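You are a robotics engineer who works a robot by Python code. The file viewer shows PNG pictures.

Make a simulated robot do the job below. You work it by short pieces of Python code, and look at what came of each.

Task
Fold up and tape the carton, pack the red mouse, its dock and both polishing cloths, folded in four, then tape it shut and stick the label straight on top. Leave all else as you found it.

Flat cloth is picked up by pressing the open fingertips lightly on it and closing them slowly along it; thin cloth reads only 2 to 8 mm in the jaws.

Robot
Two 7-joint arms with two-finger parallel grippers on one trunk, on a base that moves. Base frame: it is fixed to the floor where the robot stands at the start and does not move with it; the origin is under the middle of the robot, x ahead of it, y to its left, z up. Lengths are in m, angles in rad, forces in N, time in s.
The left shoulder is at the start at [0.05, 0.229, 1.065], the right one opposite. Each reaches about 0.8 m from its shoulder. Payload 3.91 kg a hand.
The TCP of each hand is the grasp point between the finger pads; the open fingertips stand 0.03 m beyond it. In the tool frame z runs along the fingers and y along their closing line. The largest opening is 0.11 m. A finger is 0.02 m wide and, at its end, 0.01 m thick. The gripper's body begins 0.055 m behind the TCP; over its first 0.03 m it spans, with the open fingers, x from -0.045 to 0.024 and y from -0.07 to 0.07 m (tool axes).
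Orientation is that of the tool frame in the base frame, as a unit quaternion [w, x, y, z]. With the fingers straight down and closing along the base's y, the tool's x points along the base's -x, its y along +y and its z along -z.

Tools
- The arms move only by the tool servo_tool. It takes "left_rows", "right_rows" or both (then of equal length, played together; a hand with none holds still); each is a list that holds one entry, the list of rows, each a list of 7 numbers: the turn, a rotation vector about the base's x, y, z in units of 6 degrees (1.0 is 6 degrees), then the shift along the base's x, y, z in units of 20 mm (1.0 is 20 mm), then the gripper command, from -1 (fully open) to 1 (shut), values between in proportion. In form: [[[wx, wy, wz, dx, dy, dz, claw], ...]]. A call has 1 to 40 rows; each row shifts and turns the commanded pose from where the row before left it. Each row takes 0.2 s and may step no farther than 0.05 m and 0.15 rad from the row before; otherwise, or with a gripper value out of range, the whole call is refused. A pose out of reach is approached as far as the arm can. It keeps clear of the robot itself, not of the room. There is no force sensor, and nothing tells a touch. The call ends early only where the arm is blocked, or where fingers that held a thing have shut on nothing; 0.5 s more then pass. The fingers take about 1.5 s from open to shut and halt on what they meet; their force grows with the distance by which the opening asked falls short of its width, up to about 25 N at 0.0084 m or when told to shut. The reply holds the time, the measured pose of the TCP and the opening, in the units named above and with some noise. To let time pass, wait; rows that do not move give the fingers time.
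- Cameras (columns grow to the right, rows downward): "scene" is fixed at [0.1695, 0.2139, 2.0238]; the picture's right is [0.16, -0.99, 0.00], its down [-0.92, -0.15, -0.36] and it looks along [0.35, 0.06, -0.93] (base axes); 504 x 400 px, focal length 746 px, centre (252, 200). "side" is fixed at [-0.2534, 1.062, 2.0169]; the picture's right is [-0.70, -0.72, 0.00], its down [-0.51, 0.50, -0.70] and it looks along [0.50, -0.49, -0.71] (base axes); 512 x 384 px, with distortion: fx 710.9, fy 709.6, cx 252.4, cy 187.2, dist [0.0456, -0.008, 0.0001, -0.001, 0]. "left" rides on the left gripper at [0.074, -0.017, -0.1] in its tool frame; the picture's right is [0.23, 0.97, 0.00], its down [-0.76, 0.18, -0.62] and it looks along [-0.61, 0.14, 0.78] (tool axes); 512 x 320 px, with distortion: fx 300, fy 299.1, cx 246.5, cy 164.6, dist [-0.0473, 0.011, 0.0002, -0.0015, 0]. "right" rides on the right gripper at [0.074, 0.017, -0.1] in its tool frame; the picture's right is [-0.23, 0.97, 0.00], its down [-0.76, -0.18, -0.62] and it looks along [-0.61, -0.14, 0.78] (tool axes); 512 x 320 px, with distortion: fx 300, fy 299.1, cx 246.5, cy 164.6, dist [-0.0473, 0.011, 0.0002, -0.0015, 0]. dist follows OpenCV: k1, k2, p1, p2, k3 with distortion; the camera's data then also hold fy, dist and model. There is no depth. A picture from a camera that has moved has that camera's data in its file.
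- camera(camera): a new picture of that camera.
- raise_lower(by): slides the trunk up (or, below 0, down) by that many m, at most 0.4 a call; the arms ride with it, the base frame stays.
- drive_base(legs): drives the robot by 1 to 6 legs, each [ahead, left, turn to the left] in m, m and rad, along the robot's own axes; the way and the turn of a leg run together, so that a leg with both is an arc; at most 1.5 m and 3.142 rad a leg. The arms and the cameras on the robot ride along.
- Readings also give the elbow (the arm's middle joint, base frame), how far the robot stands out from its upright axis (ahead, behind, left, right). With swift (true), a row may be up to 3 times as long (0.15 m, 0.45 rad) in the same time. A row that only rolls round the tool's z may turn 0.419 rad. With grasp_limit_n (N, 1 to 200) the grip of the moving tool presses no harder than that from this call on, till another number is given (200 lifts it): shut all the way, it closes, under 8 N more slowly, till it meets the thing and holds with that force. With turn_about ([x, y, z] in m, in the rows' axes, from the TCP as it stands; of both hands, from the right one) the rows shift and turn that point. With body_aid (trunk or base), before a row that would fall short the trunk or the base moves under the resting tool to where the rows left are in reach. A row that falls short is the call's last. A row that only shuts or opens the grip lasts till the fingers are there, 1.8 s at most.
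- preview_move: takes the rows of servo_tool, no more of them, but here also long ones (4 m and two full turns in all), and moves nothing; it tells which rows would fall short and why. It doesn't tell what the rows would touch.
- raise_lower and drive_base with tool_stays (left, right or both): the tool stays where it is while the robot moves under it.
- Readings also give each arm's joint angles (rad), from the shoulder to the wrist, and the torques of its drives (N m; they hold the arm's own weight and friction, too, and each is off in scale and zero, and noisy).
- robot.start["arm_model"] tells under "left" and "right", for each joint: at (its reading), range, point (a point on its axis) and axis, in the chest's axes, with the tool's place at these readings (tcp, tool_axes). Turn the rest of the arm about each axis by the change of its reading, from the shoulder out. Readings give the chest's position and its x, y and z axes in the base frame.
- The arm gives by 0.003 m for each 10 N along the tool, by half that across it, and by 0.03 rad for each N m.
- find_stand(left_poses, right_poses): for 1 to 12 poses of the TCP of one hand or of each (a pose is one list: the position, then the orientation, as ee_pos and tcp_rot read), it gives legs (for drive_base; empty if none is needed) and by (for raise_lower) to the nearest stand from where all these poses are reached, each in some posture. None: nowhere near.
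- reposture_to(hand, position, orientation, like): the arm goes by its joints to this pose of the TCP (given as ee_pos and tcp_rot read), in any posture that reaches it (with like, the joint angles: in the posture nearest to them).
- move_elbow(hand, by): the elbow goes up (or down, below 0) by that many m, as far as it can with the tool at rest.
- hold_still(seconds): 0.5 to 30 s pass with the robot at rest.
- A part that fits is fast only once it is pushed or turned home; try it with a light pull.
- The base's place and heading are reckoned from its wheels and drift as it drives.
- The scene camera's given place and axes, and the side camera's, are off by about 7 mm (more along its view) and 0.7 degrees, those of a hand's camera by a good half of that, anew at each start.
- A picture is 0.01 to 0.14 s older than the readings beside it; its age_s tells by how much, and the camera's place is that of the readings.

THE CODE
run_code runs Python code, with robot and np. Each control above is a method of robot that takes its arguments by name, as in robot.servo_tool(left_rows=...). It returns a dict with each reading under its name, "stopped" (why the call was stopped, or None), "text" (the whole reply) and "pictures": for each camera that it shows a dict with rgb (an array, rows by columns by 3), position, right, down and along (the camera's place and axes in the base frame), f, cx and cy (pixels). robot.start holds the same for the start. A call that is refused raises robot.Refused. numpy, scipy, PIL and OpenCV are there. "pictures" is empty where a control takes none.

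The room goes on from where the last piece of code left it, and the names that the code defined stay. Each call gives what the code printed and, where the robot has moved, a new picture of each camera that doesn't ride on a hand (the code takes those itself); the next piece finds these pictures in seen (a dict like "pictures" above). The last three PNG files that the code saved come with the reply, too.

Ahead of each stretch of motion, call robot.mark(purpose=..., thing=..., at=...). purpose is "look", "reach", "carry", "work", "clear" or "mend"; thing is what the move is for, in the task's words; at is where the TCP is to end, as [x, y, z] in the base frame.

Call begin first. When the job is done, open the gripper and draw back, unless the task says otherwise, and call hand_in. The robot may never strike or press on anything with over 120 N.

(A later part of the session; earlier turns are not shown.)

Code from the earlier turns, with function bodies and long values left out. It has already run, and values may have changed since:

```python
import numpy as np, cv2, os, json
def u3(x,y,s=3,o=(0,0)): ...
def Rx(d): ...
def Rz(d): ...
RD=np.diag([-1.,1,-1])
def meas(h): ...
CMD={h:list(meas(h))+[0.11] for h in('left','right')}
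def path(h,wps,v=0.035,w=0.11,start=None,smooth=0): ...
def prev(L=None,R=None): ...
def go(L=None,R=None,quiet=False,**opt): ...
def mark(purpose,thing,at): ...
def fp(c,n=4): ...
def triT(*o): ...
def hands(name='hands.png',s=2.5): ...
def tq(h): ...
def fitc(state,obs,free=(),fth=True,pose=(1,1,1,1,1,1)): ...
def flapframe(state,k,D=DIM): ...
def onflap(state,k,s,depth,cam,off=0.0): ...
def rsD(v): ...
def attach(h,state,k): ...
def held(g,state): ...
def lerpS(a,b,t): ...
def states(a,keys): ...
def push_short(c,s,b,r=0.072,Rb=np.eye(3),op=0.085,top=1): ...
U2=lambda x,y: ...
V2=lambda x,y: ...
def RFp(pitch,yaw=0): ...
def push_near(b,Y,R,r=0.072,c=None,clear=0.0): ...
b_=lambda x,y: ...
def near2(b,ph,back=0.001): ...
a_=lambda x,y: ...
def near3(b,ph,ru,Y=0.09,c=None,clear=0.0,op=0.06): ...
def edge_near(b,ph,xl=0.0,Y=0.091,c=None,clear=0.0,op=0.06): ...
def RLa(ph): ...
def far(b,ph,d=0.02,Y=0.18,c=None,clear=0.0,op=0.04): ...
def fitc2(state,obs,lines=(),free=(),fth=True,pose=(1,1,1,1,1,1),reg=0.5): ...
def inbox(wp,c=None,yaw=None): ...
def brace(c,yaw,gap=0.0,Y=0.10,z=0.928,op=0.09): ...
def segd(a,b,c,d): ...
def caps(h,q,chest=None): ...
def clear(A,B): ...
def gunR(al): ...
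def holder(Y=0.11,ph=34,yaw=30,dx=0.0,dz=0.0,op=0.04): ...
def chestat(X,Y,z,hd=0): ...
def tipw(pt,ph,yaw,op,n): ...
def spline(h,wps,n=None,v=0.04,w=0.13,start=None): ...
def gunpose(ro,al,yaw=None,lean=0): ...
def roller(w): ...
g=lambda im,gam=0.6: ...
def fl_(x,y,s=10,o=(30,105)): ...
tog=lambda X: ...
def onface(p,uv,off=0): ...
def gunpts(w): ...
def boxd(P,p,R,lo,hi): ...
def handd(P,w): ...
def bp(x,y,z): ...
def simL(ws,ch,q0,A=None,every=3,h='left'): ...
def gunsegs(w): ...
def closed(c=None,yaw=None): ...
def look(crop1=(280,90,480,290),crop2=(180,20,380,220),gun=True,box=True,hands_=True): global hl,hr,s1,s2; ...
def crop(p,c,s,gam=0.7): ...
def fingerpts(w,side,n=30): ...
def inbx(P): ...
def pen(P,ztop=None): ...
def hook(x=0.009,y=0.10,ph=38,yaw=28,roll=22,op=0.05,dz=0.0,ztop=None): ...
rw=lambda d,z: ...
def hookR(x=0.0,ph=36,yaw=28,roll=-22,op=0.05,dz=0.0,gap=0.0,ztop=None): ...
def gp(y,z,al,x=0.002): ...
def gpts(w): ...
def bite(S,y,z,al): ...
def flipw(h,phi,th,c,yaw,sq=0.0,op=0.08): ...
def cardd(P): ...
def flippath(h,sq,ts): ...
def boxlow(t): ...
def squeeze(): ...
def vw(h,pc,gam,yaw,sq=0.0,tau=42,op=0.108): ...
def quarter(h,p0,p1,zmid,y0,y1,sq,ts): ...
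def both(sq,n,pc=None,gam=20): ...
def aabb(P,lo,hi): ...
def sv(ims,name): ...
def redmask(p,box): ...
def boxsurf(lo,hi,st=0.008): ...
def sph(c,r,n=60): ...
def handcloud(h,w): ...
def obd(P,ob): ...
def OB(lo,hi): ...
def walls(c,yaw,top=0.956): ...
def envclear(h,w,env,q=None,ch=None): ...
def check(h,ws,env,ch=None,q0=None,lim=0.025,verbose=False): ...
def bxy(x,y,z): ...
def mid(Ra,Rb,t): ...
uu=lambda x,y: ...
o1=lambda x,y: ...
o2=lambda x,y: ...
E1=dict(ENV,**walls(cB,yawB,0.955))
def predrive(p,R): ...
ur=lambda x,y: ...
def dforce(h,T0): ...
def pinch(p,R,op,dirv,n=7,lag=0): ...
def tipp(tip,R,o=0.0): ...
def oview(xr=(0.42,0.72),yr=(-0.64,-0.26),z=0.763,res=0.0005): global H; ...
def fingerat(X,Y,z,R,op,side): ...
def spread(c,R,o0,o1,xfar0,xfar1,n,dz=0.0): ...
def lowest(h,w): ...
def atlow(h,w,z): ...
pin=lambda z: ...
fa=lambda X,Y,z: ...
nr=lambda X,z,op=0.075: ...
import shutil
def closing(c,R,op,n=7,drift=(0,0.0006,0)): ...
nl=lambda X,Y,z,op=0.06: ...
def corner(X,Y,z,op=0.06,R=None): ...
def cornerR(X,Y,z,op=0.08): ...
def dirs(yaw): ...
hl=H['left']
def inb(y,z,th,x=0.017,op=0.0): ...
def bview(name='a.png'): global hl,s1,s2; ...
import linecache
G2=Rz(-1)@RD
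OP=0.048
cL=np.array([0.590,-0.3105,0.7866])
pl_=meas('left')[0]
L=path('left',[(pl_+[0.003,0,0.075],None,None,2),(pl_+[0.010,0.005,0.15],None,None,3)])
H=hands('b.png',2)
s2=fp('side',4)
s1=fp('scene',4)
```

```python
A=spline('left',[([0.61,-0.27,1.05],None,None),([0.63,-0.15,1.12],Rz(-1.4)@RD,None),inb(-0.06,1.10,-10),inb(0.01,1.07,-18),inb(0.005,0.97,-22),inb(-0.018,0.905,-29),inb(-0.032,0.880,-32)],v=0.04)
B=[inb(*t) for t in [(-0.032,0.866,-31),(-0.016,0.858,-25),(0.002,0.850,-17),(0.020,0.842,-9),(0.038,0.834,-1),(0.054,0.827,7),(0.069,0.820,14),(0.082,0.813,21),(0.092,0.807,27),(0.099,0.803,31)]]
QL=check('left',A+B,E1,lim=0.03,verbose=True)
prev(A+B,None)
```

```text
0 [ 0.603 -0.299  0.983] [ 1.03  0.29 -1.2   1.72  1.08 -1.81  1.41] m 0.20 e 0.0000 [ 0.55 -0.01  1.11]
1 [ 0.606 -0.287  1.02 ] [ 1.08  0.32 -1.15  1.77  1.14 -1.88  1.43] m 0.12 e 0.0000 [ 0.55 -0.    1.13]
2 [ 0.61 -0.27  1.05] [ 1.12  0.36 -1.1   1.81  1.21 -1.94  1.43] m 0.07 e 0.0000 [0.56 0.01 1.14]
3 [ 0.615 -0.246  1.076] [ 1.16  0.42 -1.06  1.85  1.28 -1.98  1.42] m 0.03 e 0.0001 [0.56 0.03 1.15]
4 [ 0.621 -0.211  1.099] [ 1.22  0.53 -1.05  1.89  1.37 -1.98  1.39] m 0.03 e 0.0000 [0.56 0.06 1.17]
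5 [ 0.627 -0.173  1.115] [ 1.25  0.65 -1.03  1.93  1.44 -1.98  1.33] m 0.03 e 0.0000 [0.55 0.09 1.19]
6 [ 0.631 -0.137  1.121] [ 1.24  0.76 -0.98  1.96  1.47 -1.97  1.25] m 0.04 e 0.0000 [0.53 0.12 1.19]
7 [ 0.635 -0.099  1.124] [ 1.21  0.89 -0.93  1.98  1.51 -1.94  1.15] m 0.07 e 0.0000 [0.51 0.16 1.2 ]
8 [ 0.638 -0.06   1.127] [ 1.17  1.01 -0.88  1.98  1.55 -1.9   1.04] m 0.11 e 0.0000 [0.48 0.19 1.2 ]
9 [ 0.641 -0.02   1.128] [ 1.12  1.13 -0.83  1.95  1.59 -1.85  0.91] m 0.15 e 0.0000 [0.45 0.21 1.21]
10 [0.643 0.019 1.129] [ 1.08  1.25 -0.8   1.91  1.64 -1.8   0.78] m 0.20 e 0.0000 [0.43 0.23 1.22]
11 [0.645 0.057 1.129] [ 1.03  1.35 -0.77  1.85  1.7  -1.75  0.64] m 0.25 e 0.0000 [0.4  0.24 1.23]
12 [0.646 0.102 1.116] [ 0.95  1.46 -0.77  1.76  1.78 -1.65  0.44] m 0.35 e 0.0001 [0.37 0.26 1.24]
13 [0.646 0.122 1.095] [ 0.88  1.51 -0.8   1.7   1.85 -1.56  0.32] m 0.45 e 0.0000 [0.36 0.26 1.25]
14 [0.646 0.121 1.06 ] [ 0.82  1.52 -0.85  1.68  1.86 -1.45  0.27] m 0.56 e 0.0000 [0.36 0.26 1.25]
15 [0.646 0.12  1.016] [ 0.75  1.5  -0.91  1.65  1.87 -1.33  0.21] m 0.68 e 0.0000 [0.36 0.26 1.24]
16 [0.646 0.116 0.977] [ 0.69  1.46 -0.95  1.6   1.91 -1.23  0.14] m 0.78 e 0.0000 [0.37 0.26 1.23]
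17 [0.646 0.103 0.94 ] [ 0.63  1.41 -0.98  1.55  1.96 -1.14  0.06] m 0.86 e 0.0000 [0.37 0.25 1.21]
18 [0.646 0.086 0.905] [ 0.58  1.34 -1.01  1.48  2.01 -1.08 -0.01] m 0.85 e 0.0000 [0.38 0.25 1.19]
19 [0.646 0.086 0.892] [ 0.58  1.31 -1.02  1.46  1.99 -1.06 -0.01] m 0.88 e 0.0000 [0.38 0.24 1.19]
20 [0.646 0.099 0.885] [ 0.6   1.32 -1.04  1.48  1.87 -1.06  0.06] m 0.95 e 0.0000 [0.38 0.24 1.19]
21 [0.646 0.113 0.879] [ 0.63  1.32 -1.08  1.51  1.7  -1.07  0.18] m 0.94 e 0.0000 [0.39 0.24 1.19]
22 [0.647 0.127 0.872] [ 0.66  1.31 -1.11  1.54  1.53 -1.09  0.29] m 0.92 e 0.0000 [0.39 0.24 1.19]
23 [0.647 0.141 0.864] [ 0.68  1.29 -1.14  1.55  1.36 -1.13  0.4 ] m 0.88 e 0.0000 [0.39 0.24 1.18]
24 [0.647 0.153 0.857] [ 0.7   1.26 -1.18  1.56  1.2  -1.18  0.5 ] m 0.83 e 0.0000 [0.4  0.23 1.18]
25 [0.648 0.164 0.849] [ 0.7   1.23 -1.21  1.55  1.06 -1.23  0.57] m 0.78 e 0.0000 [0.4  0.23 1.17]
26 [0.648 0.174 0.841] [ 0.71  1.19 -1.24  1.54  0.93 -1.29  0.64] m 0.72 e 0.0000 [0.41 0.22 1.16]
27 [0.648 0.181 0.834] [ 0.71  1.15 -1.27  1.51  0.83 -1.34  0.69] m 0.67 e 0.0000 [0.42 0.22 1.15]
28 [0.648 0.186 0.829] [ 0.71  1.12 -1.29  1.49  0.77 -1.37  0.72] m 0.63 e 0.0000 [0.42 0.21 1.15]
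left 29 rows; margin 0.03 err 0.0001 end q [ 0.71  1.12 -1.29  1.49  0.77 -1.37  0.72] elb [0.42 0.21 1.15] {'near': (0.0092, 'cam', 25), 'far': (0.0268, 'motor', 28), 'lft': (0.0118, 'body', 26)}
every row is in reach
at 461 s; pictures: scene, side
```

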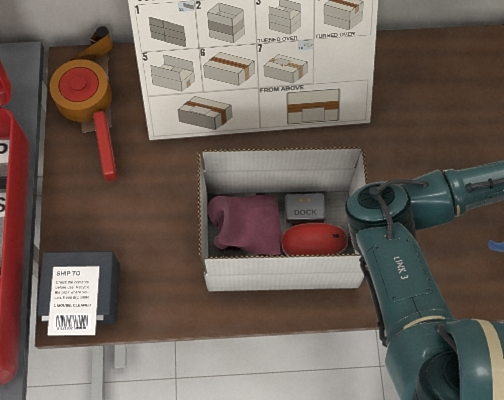

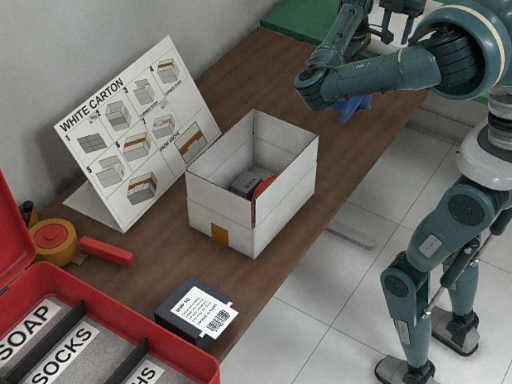

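```python
A=spline('left',[([0.61,-0.265,1.05],Rz(-1.4)@Rx(-8)@RD,None),([0.63,-0.15,1.12],Rz(-1.4)@Rx(-10)@RD,None),inb(-0.06,1.10,-12,x=0.012),inb(0.01,1.07,-18,x=0.012),inb(0.005,0.97,-22,x=0.015),inb(-0.018,0.905,-29),inb(-0.032,0.880,-32)],v=0.04)
QL=check('left',A+B,E1,lim=0.03)
mark('carry','blue polishing cloth',B[-1][0])
go(A[:-2],None); bview()
```

```text
left 29 rows; margin 0.09 err 0.0001 end q [ 0.57  1.1  -1.09  1.49  0.7  -1.42  0.67] elb [0.41 0.21 1.13] {'near': (0.0092, 'cam', 25), 'far': (0.0268, 'motor', 28), 'lft': (0.0118, 'body', 26)}
t 465.4 chest z 1.26
left p [0.6455 0.1153 0.9765] err mm [ 0.5 -0.2 -0.6] deg 0.2 w 0.0022 q [0.771, 1.471, -1.051, 1.606, 1.92, -1.21, 0.134] elb [0.36 0.26 1.23]
at 466 s; pictures: scene, side, a.png, b.png
```

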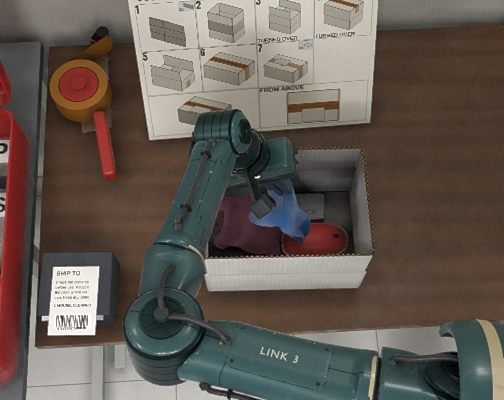

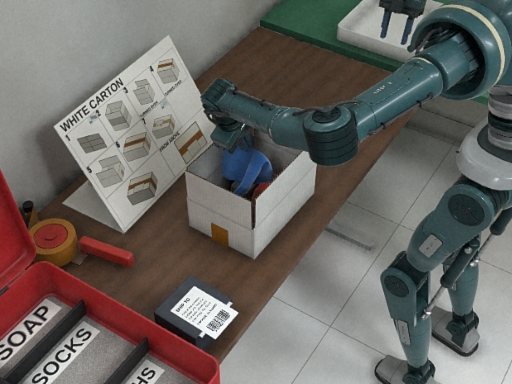

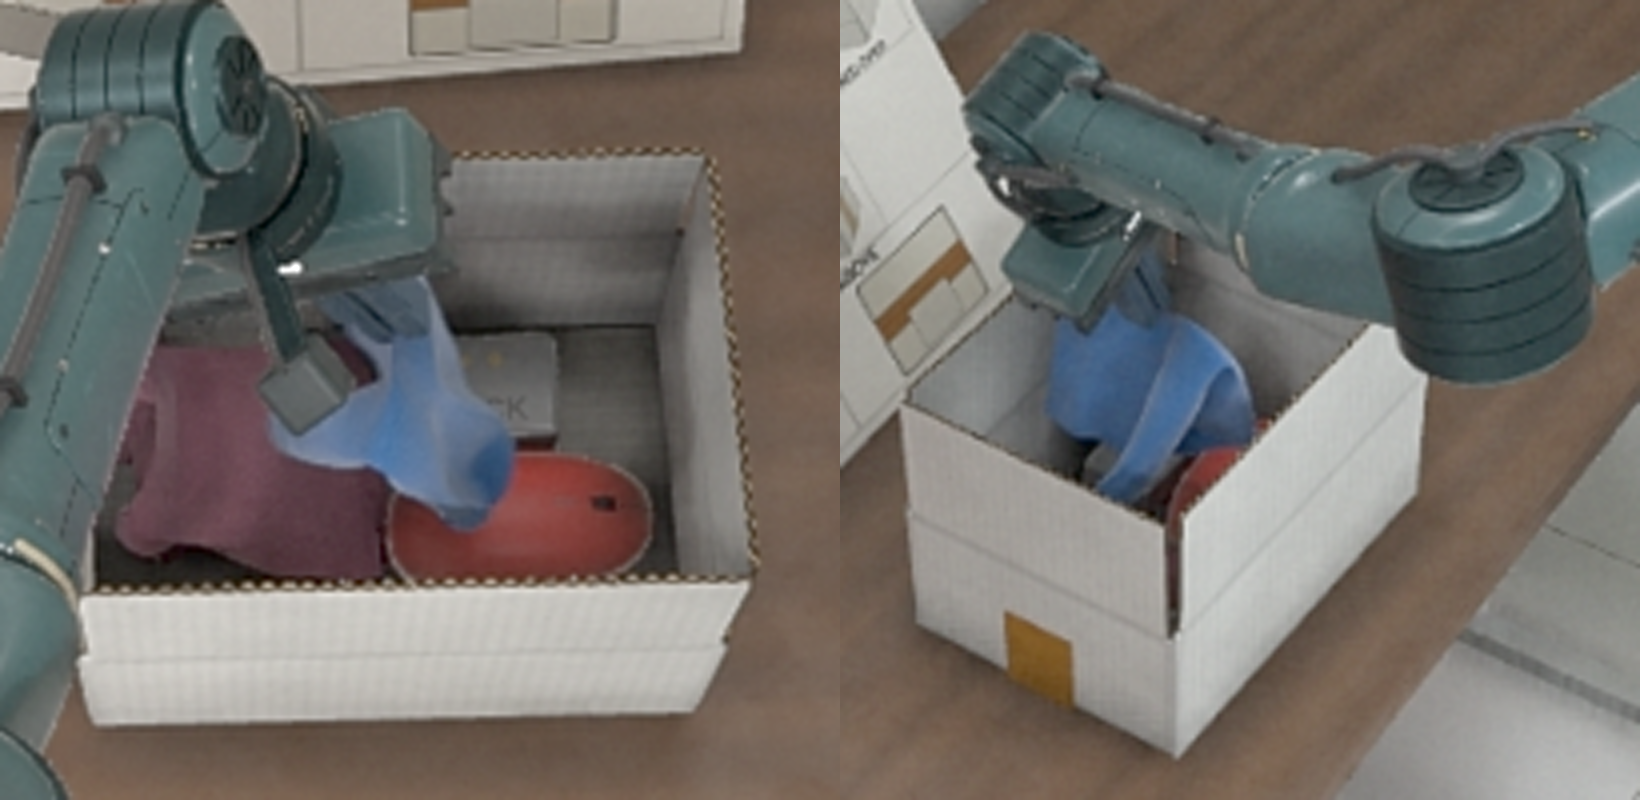

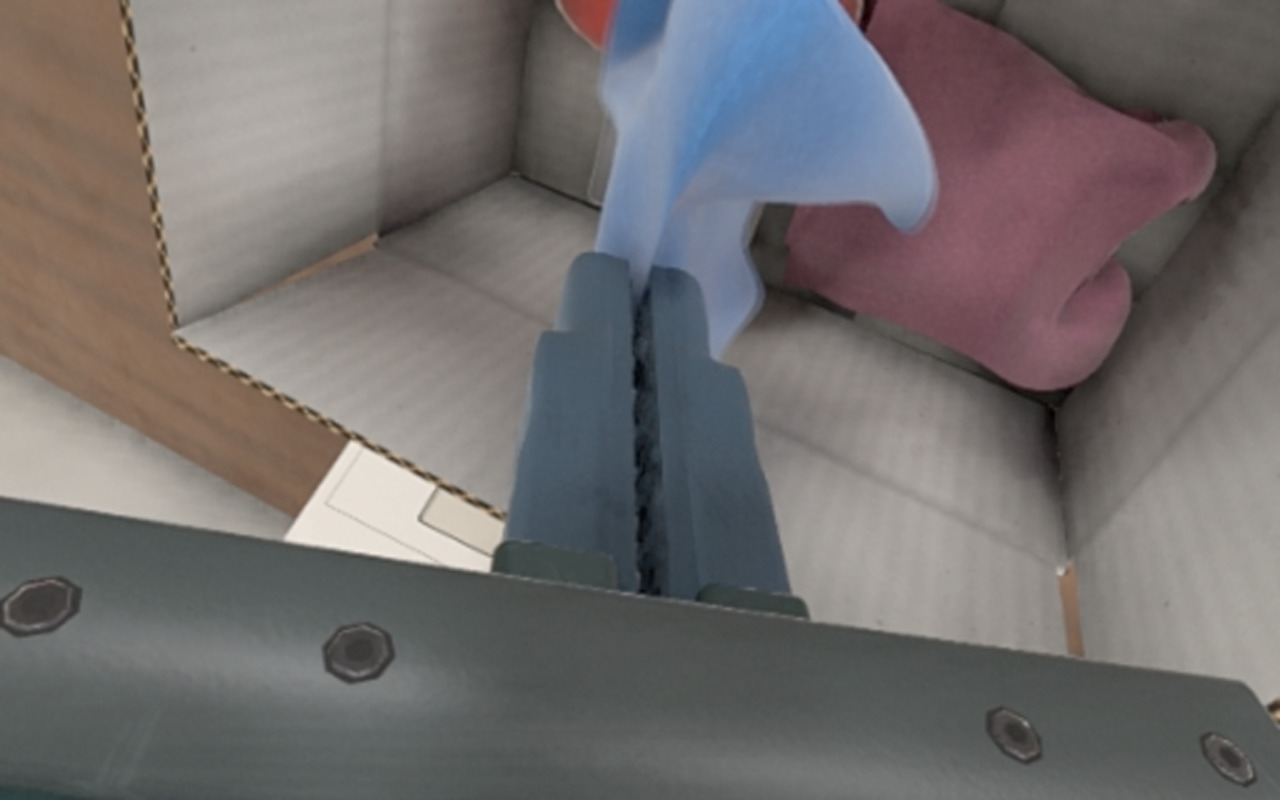

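```python
print('lead foot',triT((s1,u3(272,440,4,(185,110))),(s2,u3(1110-840,495,4,(170,70))),(hl,u3(912,228,2.5,(0,0)))))
print('trail foot',triT((s1,u3(470,525,4,(185,110))),(s2,u3(1245-840,445,4,(170,70)))))
print('far lead corner',triT((s2,u3(1055-840,425,4,(170,70))),(hl,u3(760,295,2.5,(0,0)))))
print('tip',meas('left')[0]+0.03*meas('left')[1][:,2])
print('pink far ear',triT((s1,u3(105,290,8,(195,170))),(hl,u3(1130,300,2.5,(0,0)))))
print('pink notch',triT((s1,u3(226,322,8,(195,170))),(hl,u3(1060,322,2.5,(0,0)))))
print('pink near ear',triT((s1,u3(152,575,8,(195,170))),(hl,u3(1214,165,2.5,(0,0)))))
print('pink far right corner',triT((s1,u3(638,203,8,(195,170))),(hl,u3(785,282,2.5,(0,0)))))
```

```text
lead foot (array([0.6415, 0.1505, 0.8478]), array([0.0041, 0.0003, 0.004 ]))
trail foot (array([0.5976, 0.071 , 0.8461]), array([0.0015, 0.0015]))
far lead corner (array([0.6951, 0.1164, 0.8419]), array([0.0089, 0.0089]))
tip [0.6452 0.103  0.9491]
pink far ear (array([0.6659, 0.2247, 0.8146]), array([0.0125, 0.0125]))
pink notch (array([0.662 , 0.2015, 0.8332]), array([0.0009, 0.0009]))
pink near ear (array([0.6119, 0.2191, 0.8135]), array([0.0014, 0.0014]))
pink far right corner (array([0.7424, 0.1068, 0.6958]), array([0.0027, 0.0027]))
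at 466 s; pictures: none, as the robot has not moved
```

```python
go(A[-2:]+B[:4],None); bview()
```

```text
t 468.8 chest z 1.2594
left p [0.6468 0.1272 0.8712] err mm [ 0.2 -0.1 -0.4] deg 0.2 w 0.0022 q [0.768, 1.319, -1.244, 1.538, 1.552, -1.059, 0.298] elb [0.39 0.24 1.19]
at 469 s; pictures: scene, side, a.png, b.png
```

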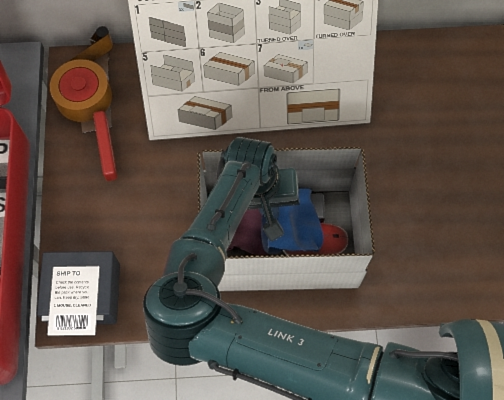

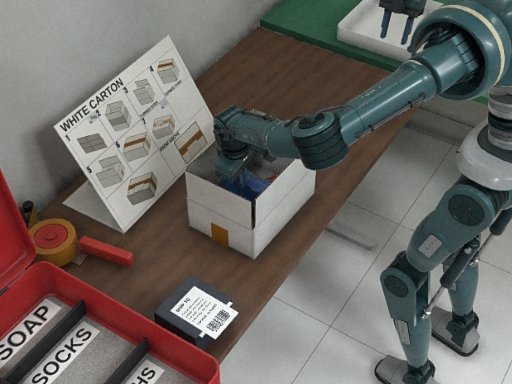

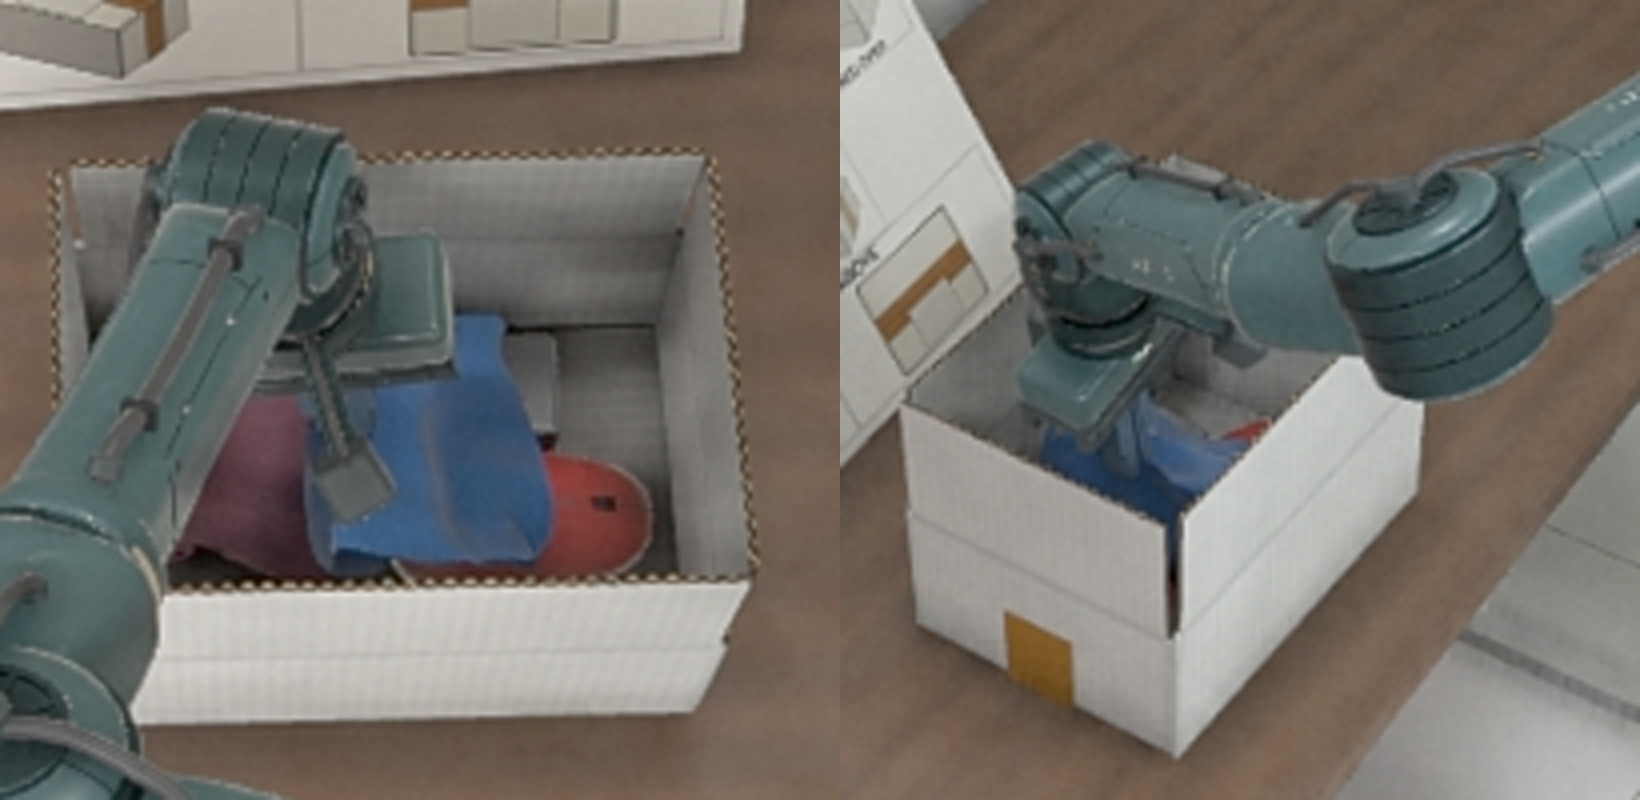

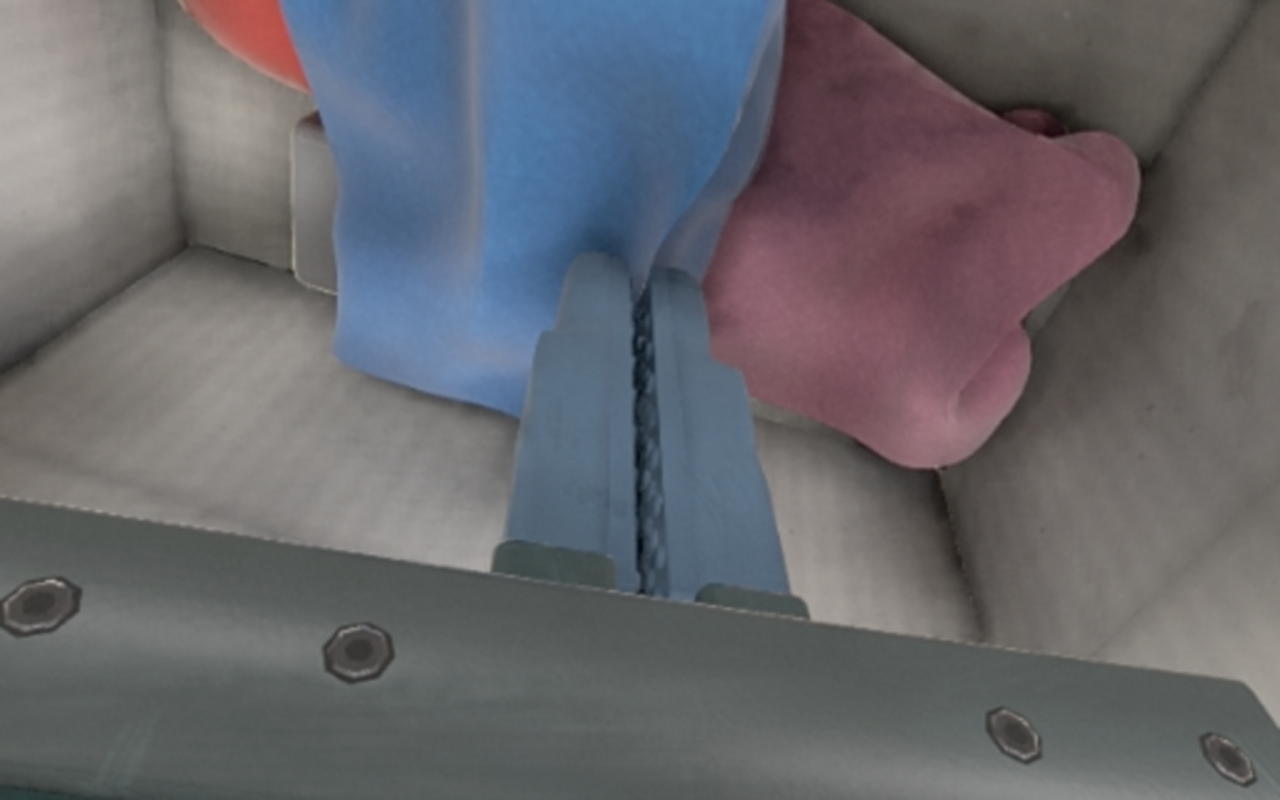

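```python
print('pink notch',triT((s1,u3(226,322,8,(195,170))),(hl,u3(958,402,2.5,(0,0)))))
print('pink near ear',triT((s1,u3(152,575,8,(195,170))),(hl,u3(1135,170,2.5,(0,0)))))
print('cusp',triT((s1,u3(180,440,8,(195,170))),(hl,u3(1022,325,2.5,(0,0)))))
print('blue far trailing corner',triT((s1,u3(502,317,4,(185,110))),(hl,u3(338,357,2.5,(0,0)))))
```

```text
pink notch (array([0.6673, 0.203 , 0.8143]), array([0.0028, 0.0028]))
pink near ear (array([0.6126, 0.2192, 0.8007]), array([0.0048, 0.0048]))
cusp (array([0.6473, 0.2134, 0.802 ]), array([0.0004, 0.0004]))
blue far trailing corner (array([0.7072, 0.0466, 0.804 ]), array([0.0013, 0.0013]))
at 469 s; pictures: none, as the robot has not moved
```

```python
B2=[inb(*t) for t in [(0.038,0.836,-1),(0.054,0.832,7),(0.069,0.828,14),(0.082,0.824,21),(0.092,0.820,27),(0.100,0.815,31)]]
check('left',B2,E1,lim=0.03)
go(B2,None); bview()
```

```text
left 6 rows; margin 0.64 err 0.0000 end q [ 0.81  1.16 -1.41  1.52  0.81 -1.37  0.74] elb [0.42 0.22 1.16] {'near': (0.0092, 'cam', 2), 'far': (0.0268, 'motor', 5), 'lft': (0.0118, 'body', 3)}
t 470.7 chest z 1.2594
left p [0.6488 0.1866 0.8408] err mm [ 0.7 -0.5  0.1] deg 0.4 w 0.0022 q [0.794, 1.152, -1.382, 1.524, 0.801, -1.372, 0.744] elb [0.42 0.22 1.16]
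at 471 s; pictures: scene, side, a.png, b.png
```

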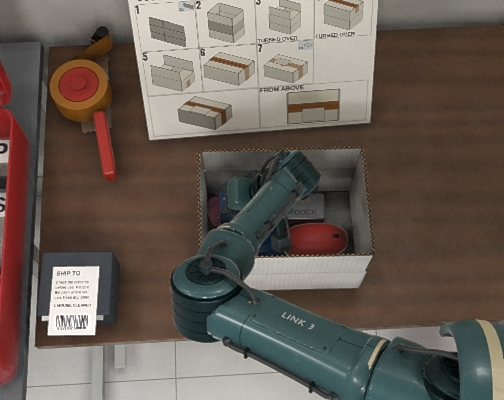

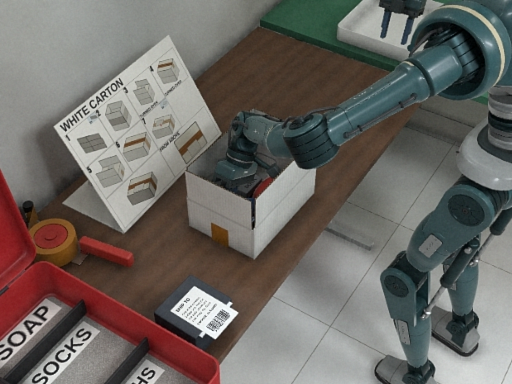

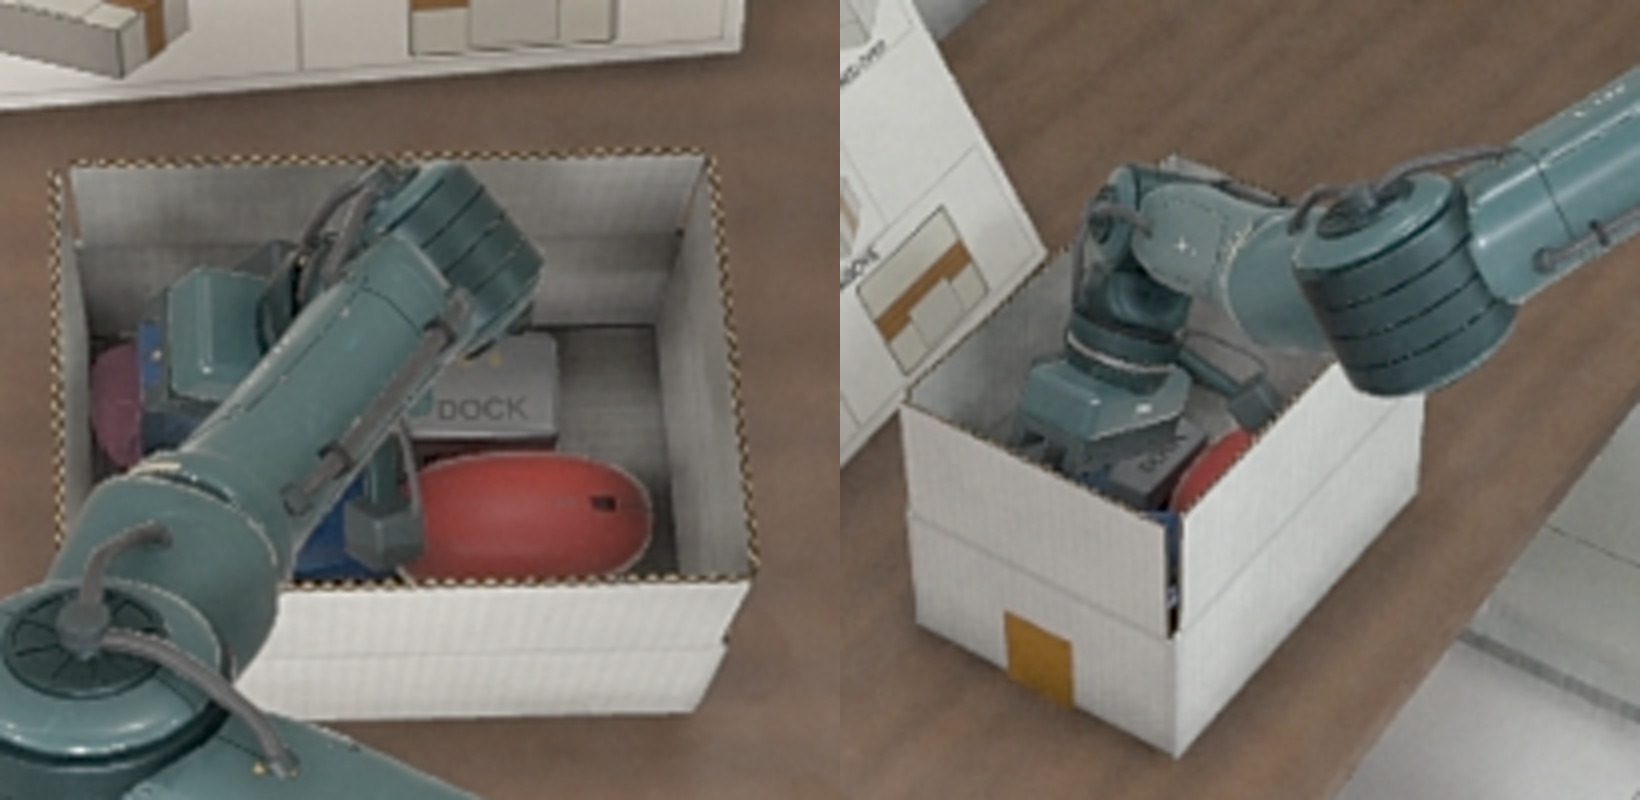

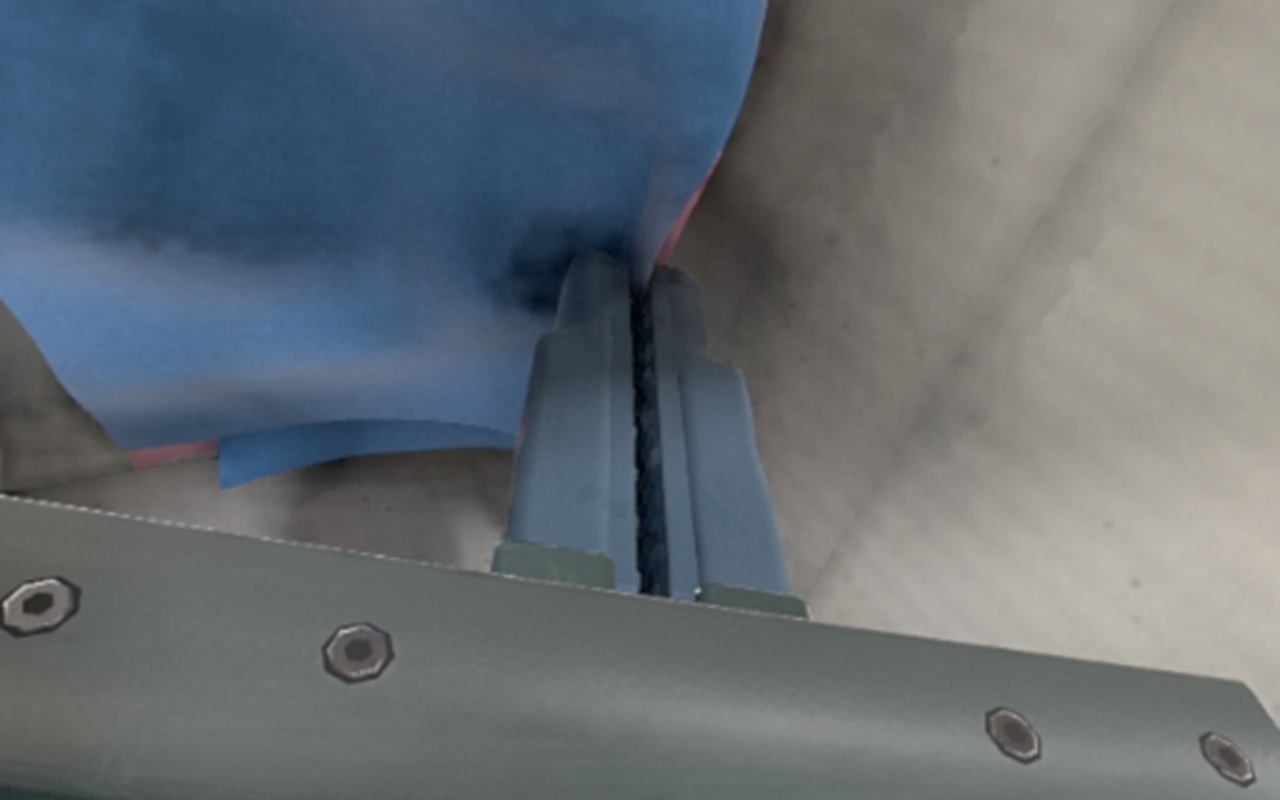

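```python
Ld=[inb(0.101,0.805,31),inb(0.102,0.795,31)]
w1=inb(0.102,0.800,31,op=0.022)
wps=[inb(0.086,0.826,29,op=0.026), inb(0.055,0.885,22,op=0.03), inb(0.04,0.975,10,x=0.005,op=0.04)]
Lw=spline('left',wps,start=w1,v=0.03)
Q=check('left',Ld+[w1]+Lw,E1,lim=0.02)
go(Ld,None)
mark('clear','blue polishing cloth',Lw[-1][0])
go([(CMD['left'][0]+[0,0,0.001],CMD['left'][1],0.012),(w1[0]-[0,0,0.002],w1[1],0.022),w1,w1]+Lw[:4],None)
bview()
```

```text
left 10 rows; margin 0.48 err 0.0002 end q [ 0.99  1.44 -1.16  1.87  1.31 -1.53  0.58] elb [0.38 0.25 1.23] {'near': (0.0092, 'cam', 0), 'lft': (0.0087, 'fing', 2)}
t 471.5 chest z 1.2594
left p [0.6488 0.1892 0.8214] err mm [0.7 0.1 0.7] deg 0.3 w 0.0022 q [0.768, 1.119, -1.389, 1.463, 0.787, -1.33, 0.744] elb [0.43 0.21 1.15]
t 473.8 chest z 1.26
left p [0.6472 0.1449 0.9241] err mm [0.5 0.3 0.4] deg 0.3 w 0.032 q [0.915, 1.286, -1.297, 1.759, 1.031, -1.475, 0.696] elb [0.41 0.24 1.2 ]
at 474 s; pictures: scene, side, a.png, b.png
```

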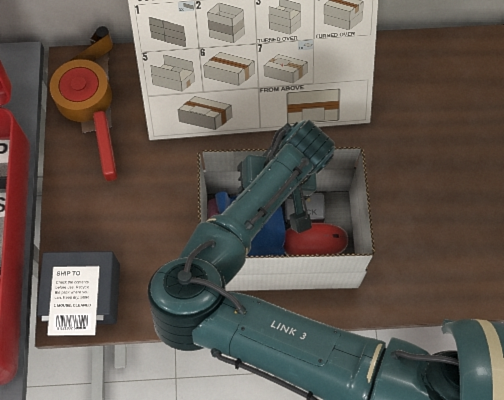

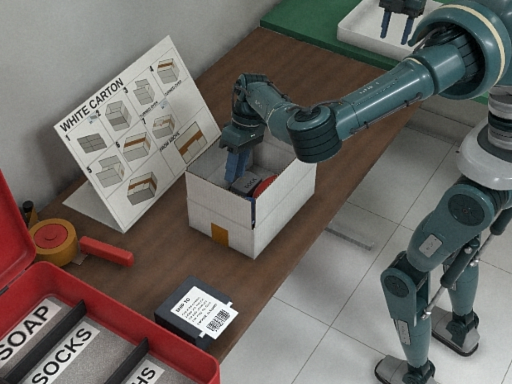

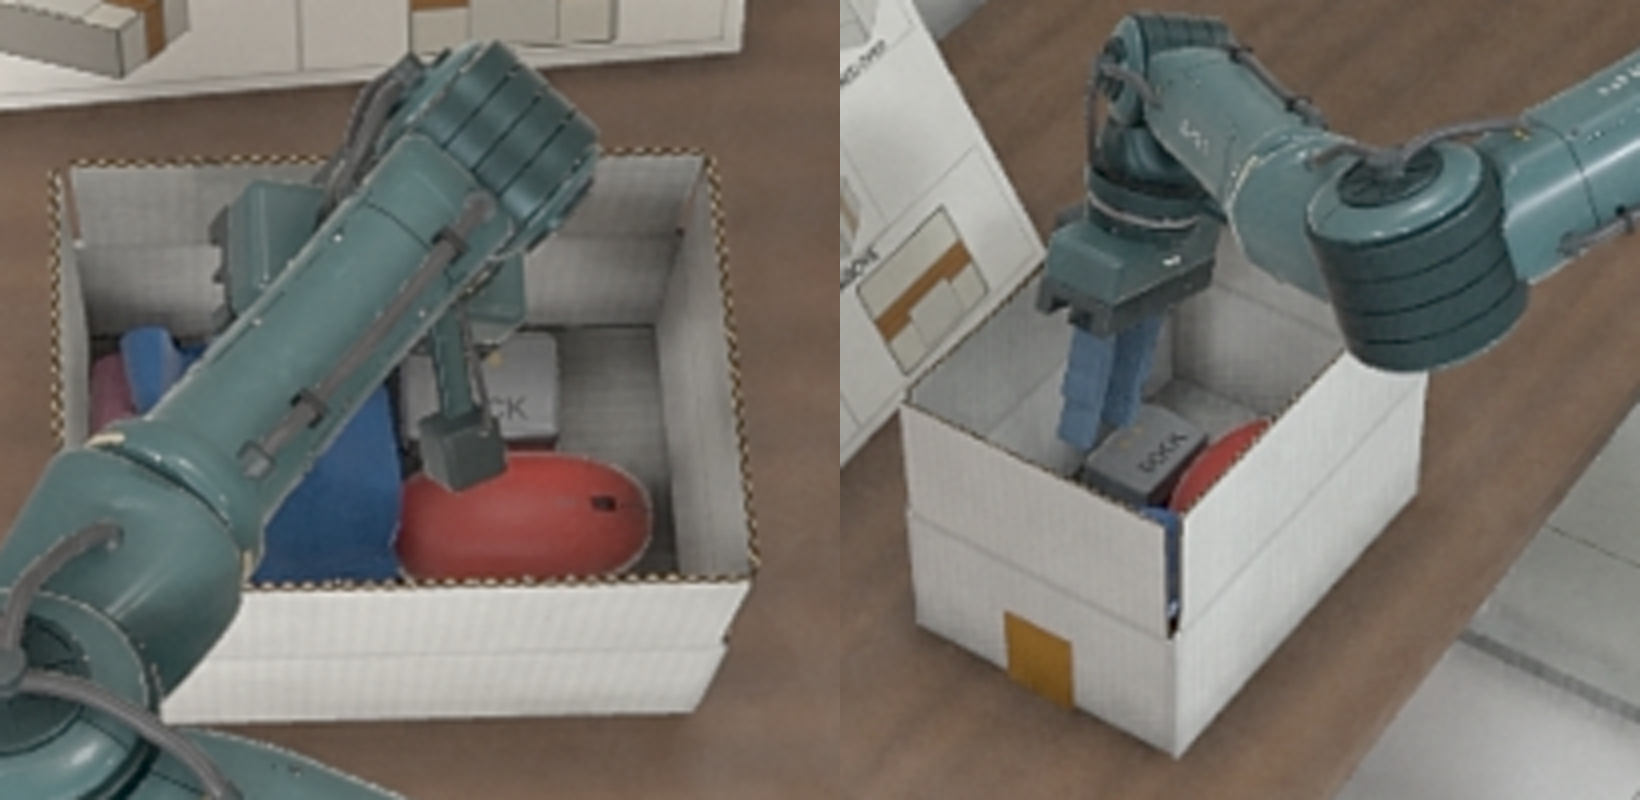

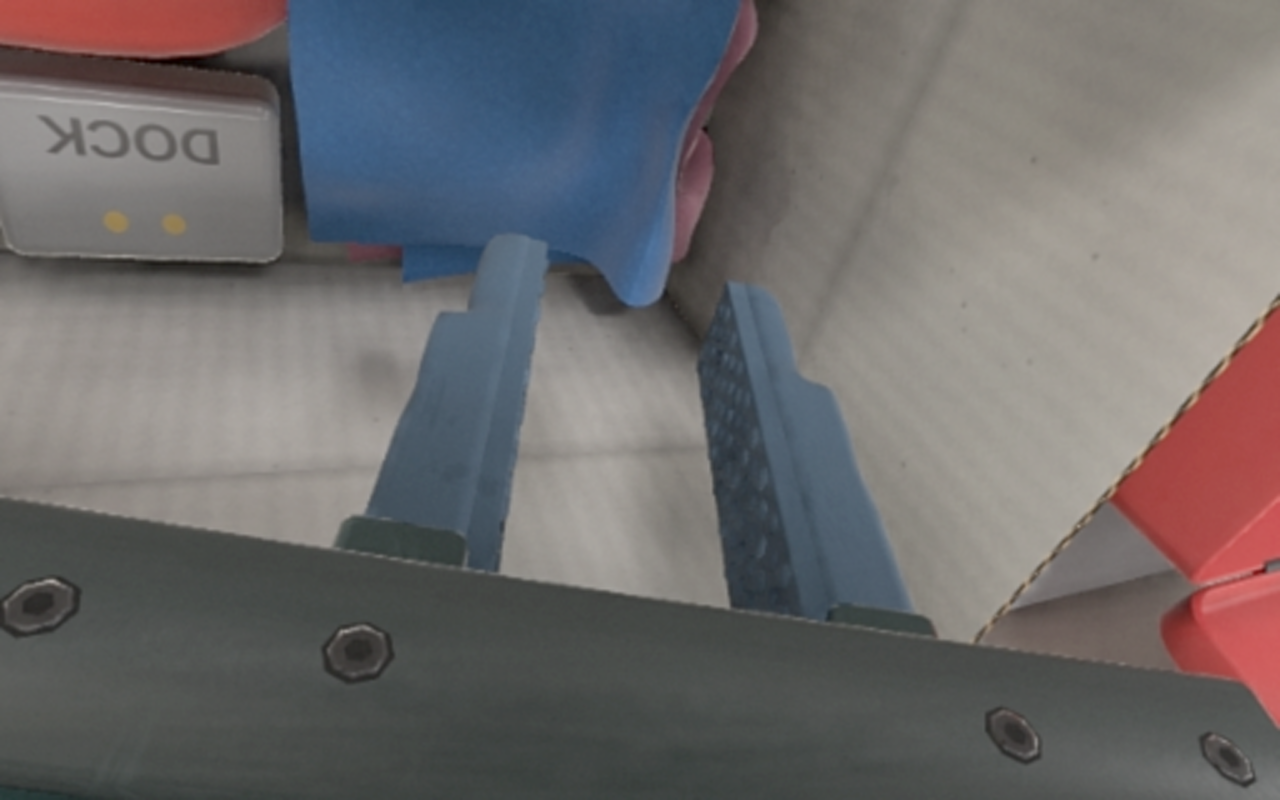

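```python
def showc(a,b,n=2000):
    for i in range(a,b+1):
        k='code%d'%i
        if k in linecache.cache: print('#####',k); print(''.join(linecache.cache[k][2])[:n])
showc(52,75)
```

```text
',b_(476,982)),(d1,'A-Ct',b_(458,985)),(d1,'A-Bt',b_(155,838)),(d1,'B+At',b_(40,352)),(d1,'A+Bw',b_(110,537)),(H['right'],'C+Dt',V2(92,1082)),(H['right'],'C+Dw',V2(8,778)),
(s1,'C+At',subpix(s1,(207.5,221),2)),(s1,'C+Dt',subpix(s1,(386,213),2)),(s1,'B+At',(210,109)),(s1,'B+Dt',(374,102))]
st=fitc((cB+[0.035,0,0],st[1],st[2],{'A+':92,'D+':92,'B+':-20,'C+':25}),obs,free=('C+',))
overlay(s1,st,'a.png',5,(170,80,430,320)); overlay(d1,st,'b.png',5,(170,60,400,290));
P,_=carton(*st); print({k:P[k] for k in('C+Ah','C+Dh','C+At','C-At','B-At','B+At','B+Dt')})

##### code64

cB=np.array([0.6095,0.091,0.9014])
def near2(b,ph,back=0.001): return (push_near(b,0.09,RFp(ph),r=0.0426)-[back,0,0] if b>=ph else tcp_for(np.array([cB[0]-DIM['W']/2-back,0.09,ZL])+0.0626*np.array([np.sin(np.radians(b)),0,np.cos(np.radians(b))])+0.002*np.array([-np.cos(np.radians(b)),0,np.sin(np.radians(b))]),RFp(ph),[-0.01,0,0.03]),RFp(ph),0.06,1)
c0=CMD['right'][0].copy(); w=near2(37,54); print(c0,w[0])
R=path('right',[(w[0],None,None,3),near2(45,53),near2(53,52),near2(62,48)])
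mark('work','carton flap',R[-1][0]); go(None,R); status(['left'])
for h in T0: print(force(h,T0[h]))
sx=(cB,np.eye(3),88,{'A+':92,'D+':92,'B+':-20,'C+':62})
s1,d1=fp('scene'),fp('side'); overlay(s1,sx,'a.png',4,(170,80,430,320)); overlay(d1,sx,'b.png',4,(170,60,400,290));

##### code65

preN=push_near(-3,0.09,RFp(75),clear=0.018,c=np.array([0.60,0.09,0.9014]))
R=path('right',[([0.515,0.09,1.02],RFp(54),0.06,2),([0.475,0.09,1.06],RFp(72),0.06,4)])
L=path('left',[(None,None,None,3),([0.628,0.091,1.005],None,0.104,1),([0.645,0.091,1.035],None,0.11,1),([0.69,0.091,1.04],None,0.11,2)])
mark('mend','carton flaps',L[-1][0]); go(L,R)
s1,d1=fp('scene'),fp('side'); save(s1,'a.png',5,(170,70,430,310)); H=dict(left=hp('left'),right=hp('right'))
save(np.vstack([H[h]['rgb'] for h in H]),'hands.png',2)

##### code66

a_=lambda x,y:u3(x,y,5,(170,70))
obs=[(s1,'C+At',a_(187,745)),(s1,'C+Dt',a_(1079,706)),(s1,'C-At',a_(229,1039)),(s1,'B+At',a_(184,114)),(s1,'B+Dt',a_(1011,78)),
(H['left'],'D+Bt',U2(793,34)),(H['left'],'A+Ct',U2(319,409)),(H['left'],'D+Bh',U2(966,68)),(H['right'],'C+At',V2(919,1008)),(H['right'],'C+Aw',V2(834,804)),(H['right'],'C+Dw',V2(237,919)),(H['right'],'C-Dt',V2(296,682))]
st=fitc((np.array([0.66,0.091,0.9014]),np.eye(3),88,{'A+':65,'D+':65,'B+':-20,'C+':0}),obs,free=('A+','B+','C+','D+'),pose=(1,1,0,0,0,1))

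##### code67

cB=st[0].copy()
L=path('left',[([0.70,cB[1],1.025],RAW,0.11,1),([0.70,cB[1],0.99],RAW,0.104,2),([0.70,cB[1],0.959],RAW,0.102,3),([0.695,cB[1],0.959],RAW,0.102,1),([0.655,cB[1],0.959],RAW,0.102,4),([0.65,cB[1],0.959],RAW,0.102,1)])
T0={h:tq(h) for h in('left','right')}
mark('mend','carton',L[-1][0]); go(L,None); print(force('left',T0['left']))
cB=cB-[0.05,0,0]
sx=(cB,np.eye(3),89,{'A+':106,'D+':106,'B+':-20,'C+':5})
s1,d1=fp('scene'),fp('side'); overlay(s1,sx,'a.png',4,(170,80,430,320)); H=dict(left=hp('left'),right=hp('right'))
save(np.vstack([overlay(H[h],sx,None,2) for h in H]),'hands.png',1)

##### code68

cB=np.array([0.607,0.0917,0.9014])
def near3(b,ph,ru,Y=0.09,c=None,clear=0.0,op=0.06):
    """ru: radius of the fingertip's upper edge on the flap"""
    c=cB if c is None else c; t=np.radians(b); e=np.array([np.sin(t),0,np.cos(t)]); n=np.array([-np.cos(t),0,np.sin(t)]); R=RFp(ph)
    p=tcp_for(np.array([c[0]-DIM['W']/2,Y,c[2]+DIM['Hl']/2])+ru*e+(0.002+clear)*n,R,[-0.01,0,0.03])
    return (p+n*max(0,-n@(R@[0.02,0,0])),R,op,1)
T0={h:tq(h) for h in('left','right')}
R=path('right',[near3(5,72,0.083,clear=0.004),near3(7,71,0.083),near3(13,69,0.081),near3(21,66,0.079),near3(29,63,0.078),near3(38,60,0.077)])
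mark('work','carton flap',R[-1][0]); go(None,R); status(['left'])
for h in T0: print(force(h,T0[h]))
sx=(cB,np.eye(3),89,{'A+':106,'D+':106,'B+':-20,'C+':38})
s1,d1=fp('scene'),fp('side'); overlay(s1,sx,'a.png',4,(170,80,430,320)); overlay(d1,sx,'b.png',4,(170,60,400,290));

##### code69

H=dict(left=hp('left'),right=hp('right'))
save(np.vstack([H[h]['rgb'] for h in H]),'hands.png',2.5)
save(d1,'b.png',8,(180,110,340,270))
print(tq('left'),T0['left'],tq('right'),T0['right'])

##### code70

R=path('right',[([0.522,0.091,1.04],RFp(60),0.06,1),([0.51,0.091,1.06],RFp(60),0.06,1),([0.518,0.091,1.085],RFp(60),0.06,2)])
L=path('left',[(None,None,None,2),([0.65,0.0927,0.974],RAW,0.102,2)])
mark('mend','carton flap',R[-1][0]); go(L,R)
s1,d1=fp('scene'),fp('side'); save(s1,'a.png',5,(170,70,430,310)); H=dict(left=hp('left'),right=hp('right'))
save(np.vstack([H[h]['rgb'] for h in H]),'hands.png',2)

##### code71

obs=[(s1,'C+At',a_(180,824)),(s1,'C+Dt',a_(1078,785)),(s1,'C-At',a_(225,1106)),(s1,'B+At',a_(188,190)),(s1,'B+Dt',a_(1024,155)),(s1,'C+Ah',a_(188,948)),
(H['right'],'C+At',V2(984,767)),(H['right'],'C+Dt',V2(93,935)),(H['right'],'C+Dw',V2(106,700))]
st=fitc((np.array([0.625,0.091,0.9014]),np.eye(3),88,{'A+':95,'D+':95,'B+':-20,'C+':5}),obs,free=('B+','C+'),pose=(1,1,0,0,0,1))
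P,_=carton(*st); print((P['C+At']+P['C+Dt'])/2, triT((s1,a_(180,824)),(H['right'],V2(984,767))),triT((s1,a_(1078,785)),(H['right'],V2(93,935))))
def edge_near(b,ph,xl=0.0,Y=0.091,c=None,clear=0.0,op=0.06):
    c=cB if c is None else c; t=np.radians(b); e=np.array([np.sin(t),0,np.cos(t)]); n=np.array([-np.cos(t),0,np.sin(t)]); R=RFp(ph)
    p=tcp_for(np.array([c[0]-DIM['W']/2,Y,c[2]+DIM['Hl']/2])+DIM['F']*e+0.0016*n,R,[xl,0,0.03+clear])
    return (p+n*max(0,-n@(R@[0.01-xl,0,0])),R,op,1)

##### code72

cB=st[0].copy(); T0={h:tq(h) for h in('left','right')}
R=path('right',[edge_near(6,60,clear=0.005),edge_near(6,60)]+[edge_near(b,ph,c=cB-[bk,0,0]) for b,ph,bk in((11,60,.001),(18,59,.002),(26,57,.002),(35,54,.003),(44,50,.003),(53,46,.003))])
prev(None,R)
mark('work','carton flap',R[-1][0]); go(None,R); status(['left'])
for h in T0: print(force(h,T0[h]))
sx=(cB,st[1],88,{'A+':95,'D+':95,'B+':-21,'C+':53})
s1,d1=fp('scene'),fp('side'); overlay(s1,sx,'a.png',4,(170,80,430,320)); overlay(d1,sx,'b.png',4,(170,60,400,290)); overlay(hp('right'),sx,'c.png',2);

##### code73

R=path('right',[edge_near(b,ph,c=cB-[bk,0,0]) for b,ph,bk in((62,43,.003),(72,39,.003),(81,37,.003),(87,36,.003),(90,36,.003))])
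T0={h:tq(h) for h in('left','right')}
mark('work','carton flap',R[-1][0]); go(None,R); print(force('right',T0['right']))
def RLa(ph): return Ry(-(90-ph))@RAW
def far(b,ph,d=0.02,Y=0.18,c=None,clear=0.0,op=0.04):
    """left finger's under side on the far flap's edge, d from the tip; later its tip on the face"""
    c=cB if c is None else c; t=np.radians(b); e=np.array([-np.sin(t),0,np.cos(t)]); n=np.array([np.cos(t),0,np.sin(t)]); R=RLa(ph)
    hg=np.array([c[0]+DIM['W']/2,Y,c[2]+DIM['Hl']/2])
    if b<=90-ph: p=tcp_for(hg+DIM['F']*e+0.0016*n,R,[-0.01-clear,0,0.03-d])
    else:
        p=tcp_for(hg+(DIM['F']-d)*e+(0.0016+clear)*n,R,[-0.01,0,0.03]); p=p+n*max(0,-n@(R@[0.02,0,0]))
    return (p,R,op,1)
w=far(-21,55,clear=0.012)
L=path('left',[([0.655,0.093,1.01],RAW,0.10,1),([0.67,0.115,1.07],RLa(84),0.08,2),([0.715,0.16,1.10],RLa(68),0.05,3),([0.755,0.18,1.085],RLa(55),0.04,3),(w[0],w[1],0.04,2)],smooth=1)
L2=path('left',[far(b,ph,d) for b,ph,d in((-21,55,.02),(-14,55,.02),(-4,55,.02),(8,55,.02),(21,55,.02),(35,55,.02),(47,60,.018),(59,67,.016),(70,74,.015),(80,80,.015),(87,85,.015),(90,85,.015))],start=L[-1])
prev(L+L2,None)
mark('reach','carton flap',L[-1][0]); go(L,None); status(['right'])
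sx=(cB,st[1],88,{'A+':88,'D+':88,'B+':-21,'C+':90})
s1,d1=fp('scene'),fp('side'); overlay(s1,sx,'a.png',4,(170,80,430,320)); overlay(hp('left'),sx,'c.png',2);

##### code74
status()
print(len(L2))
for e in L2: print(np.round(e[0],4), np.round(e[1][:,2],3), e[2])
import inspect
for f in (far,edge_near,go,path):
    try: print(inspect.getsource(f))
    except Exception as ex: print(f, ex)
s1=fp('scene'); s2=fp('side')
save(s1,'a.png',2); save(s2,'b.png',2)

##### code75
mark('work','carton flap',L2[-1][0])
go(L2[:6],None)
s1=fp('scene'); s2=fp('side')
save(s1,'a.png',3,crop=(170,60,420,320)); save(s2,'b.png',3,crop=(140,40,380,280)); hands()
at 474 s; pictures: none, as the robot has not moved
```

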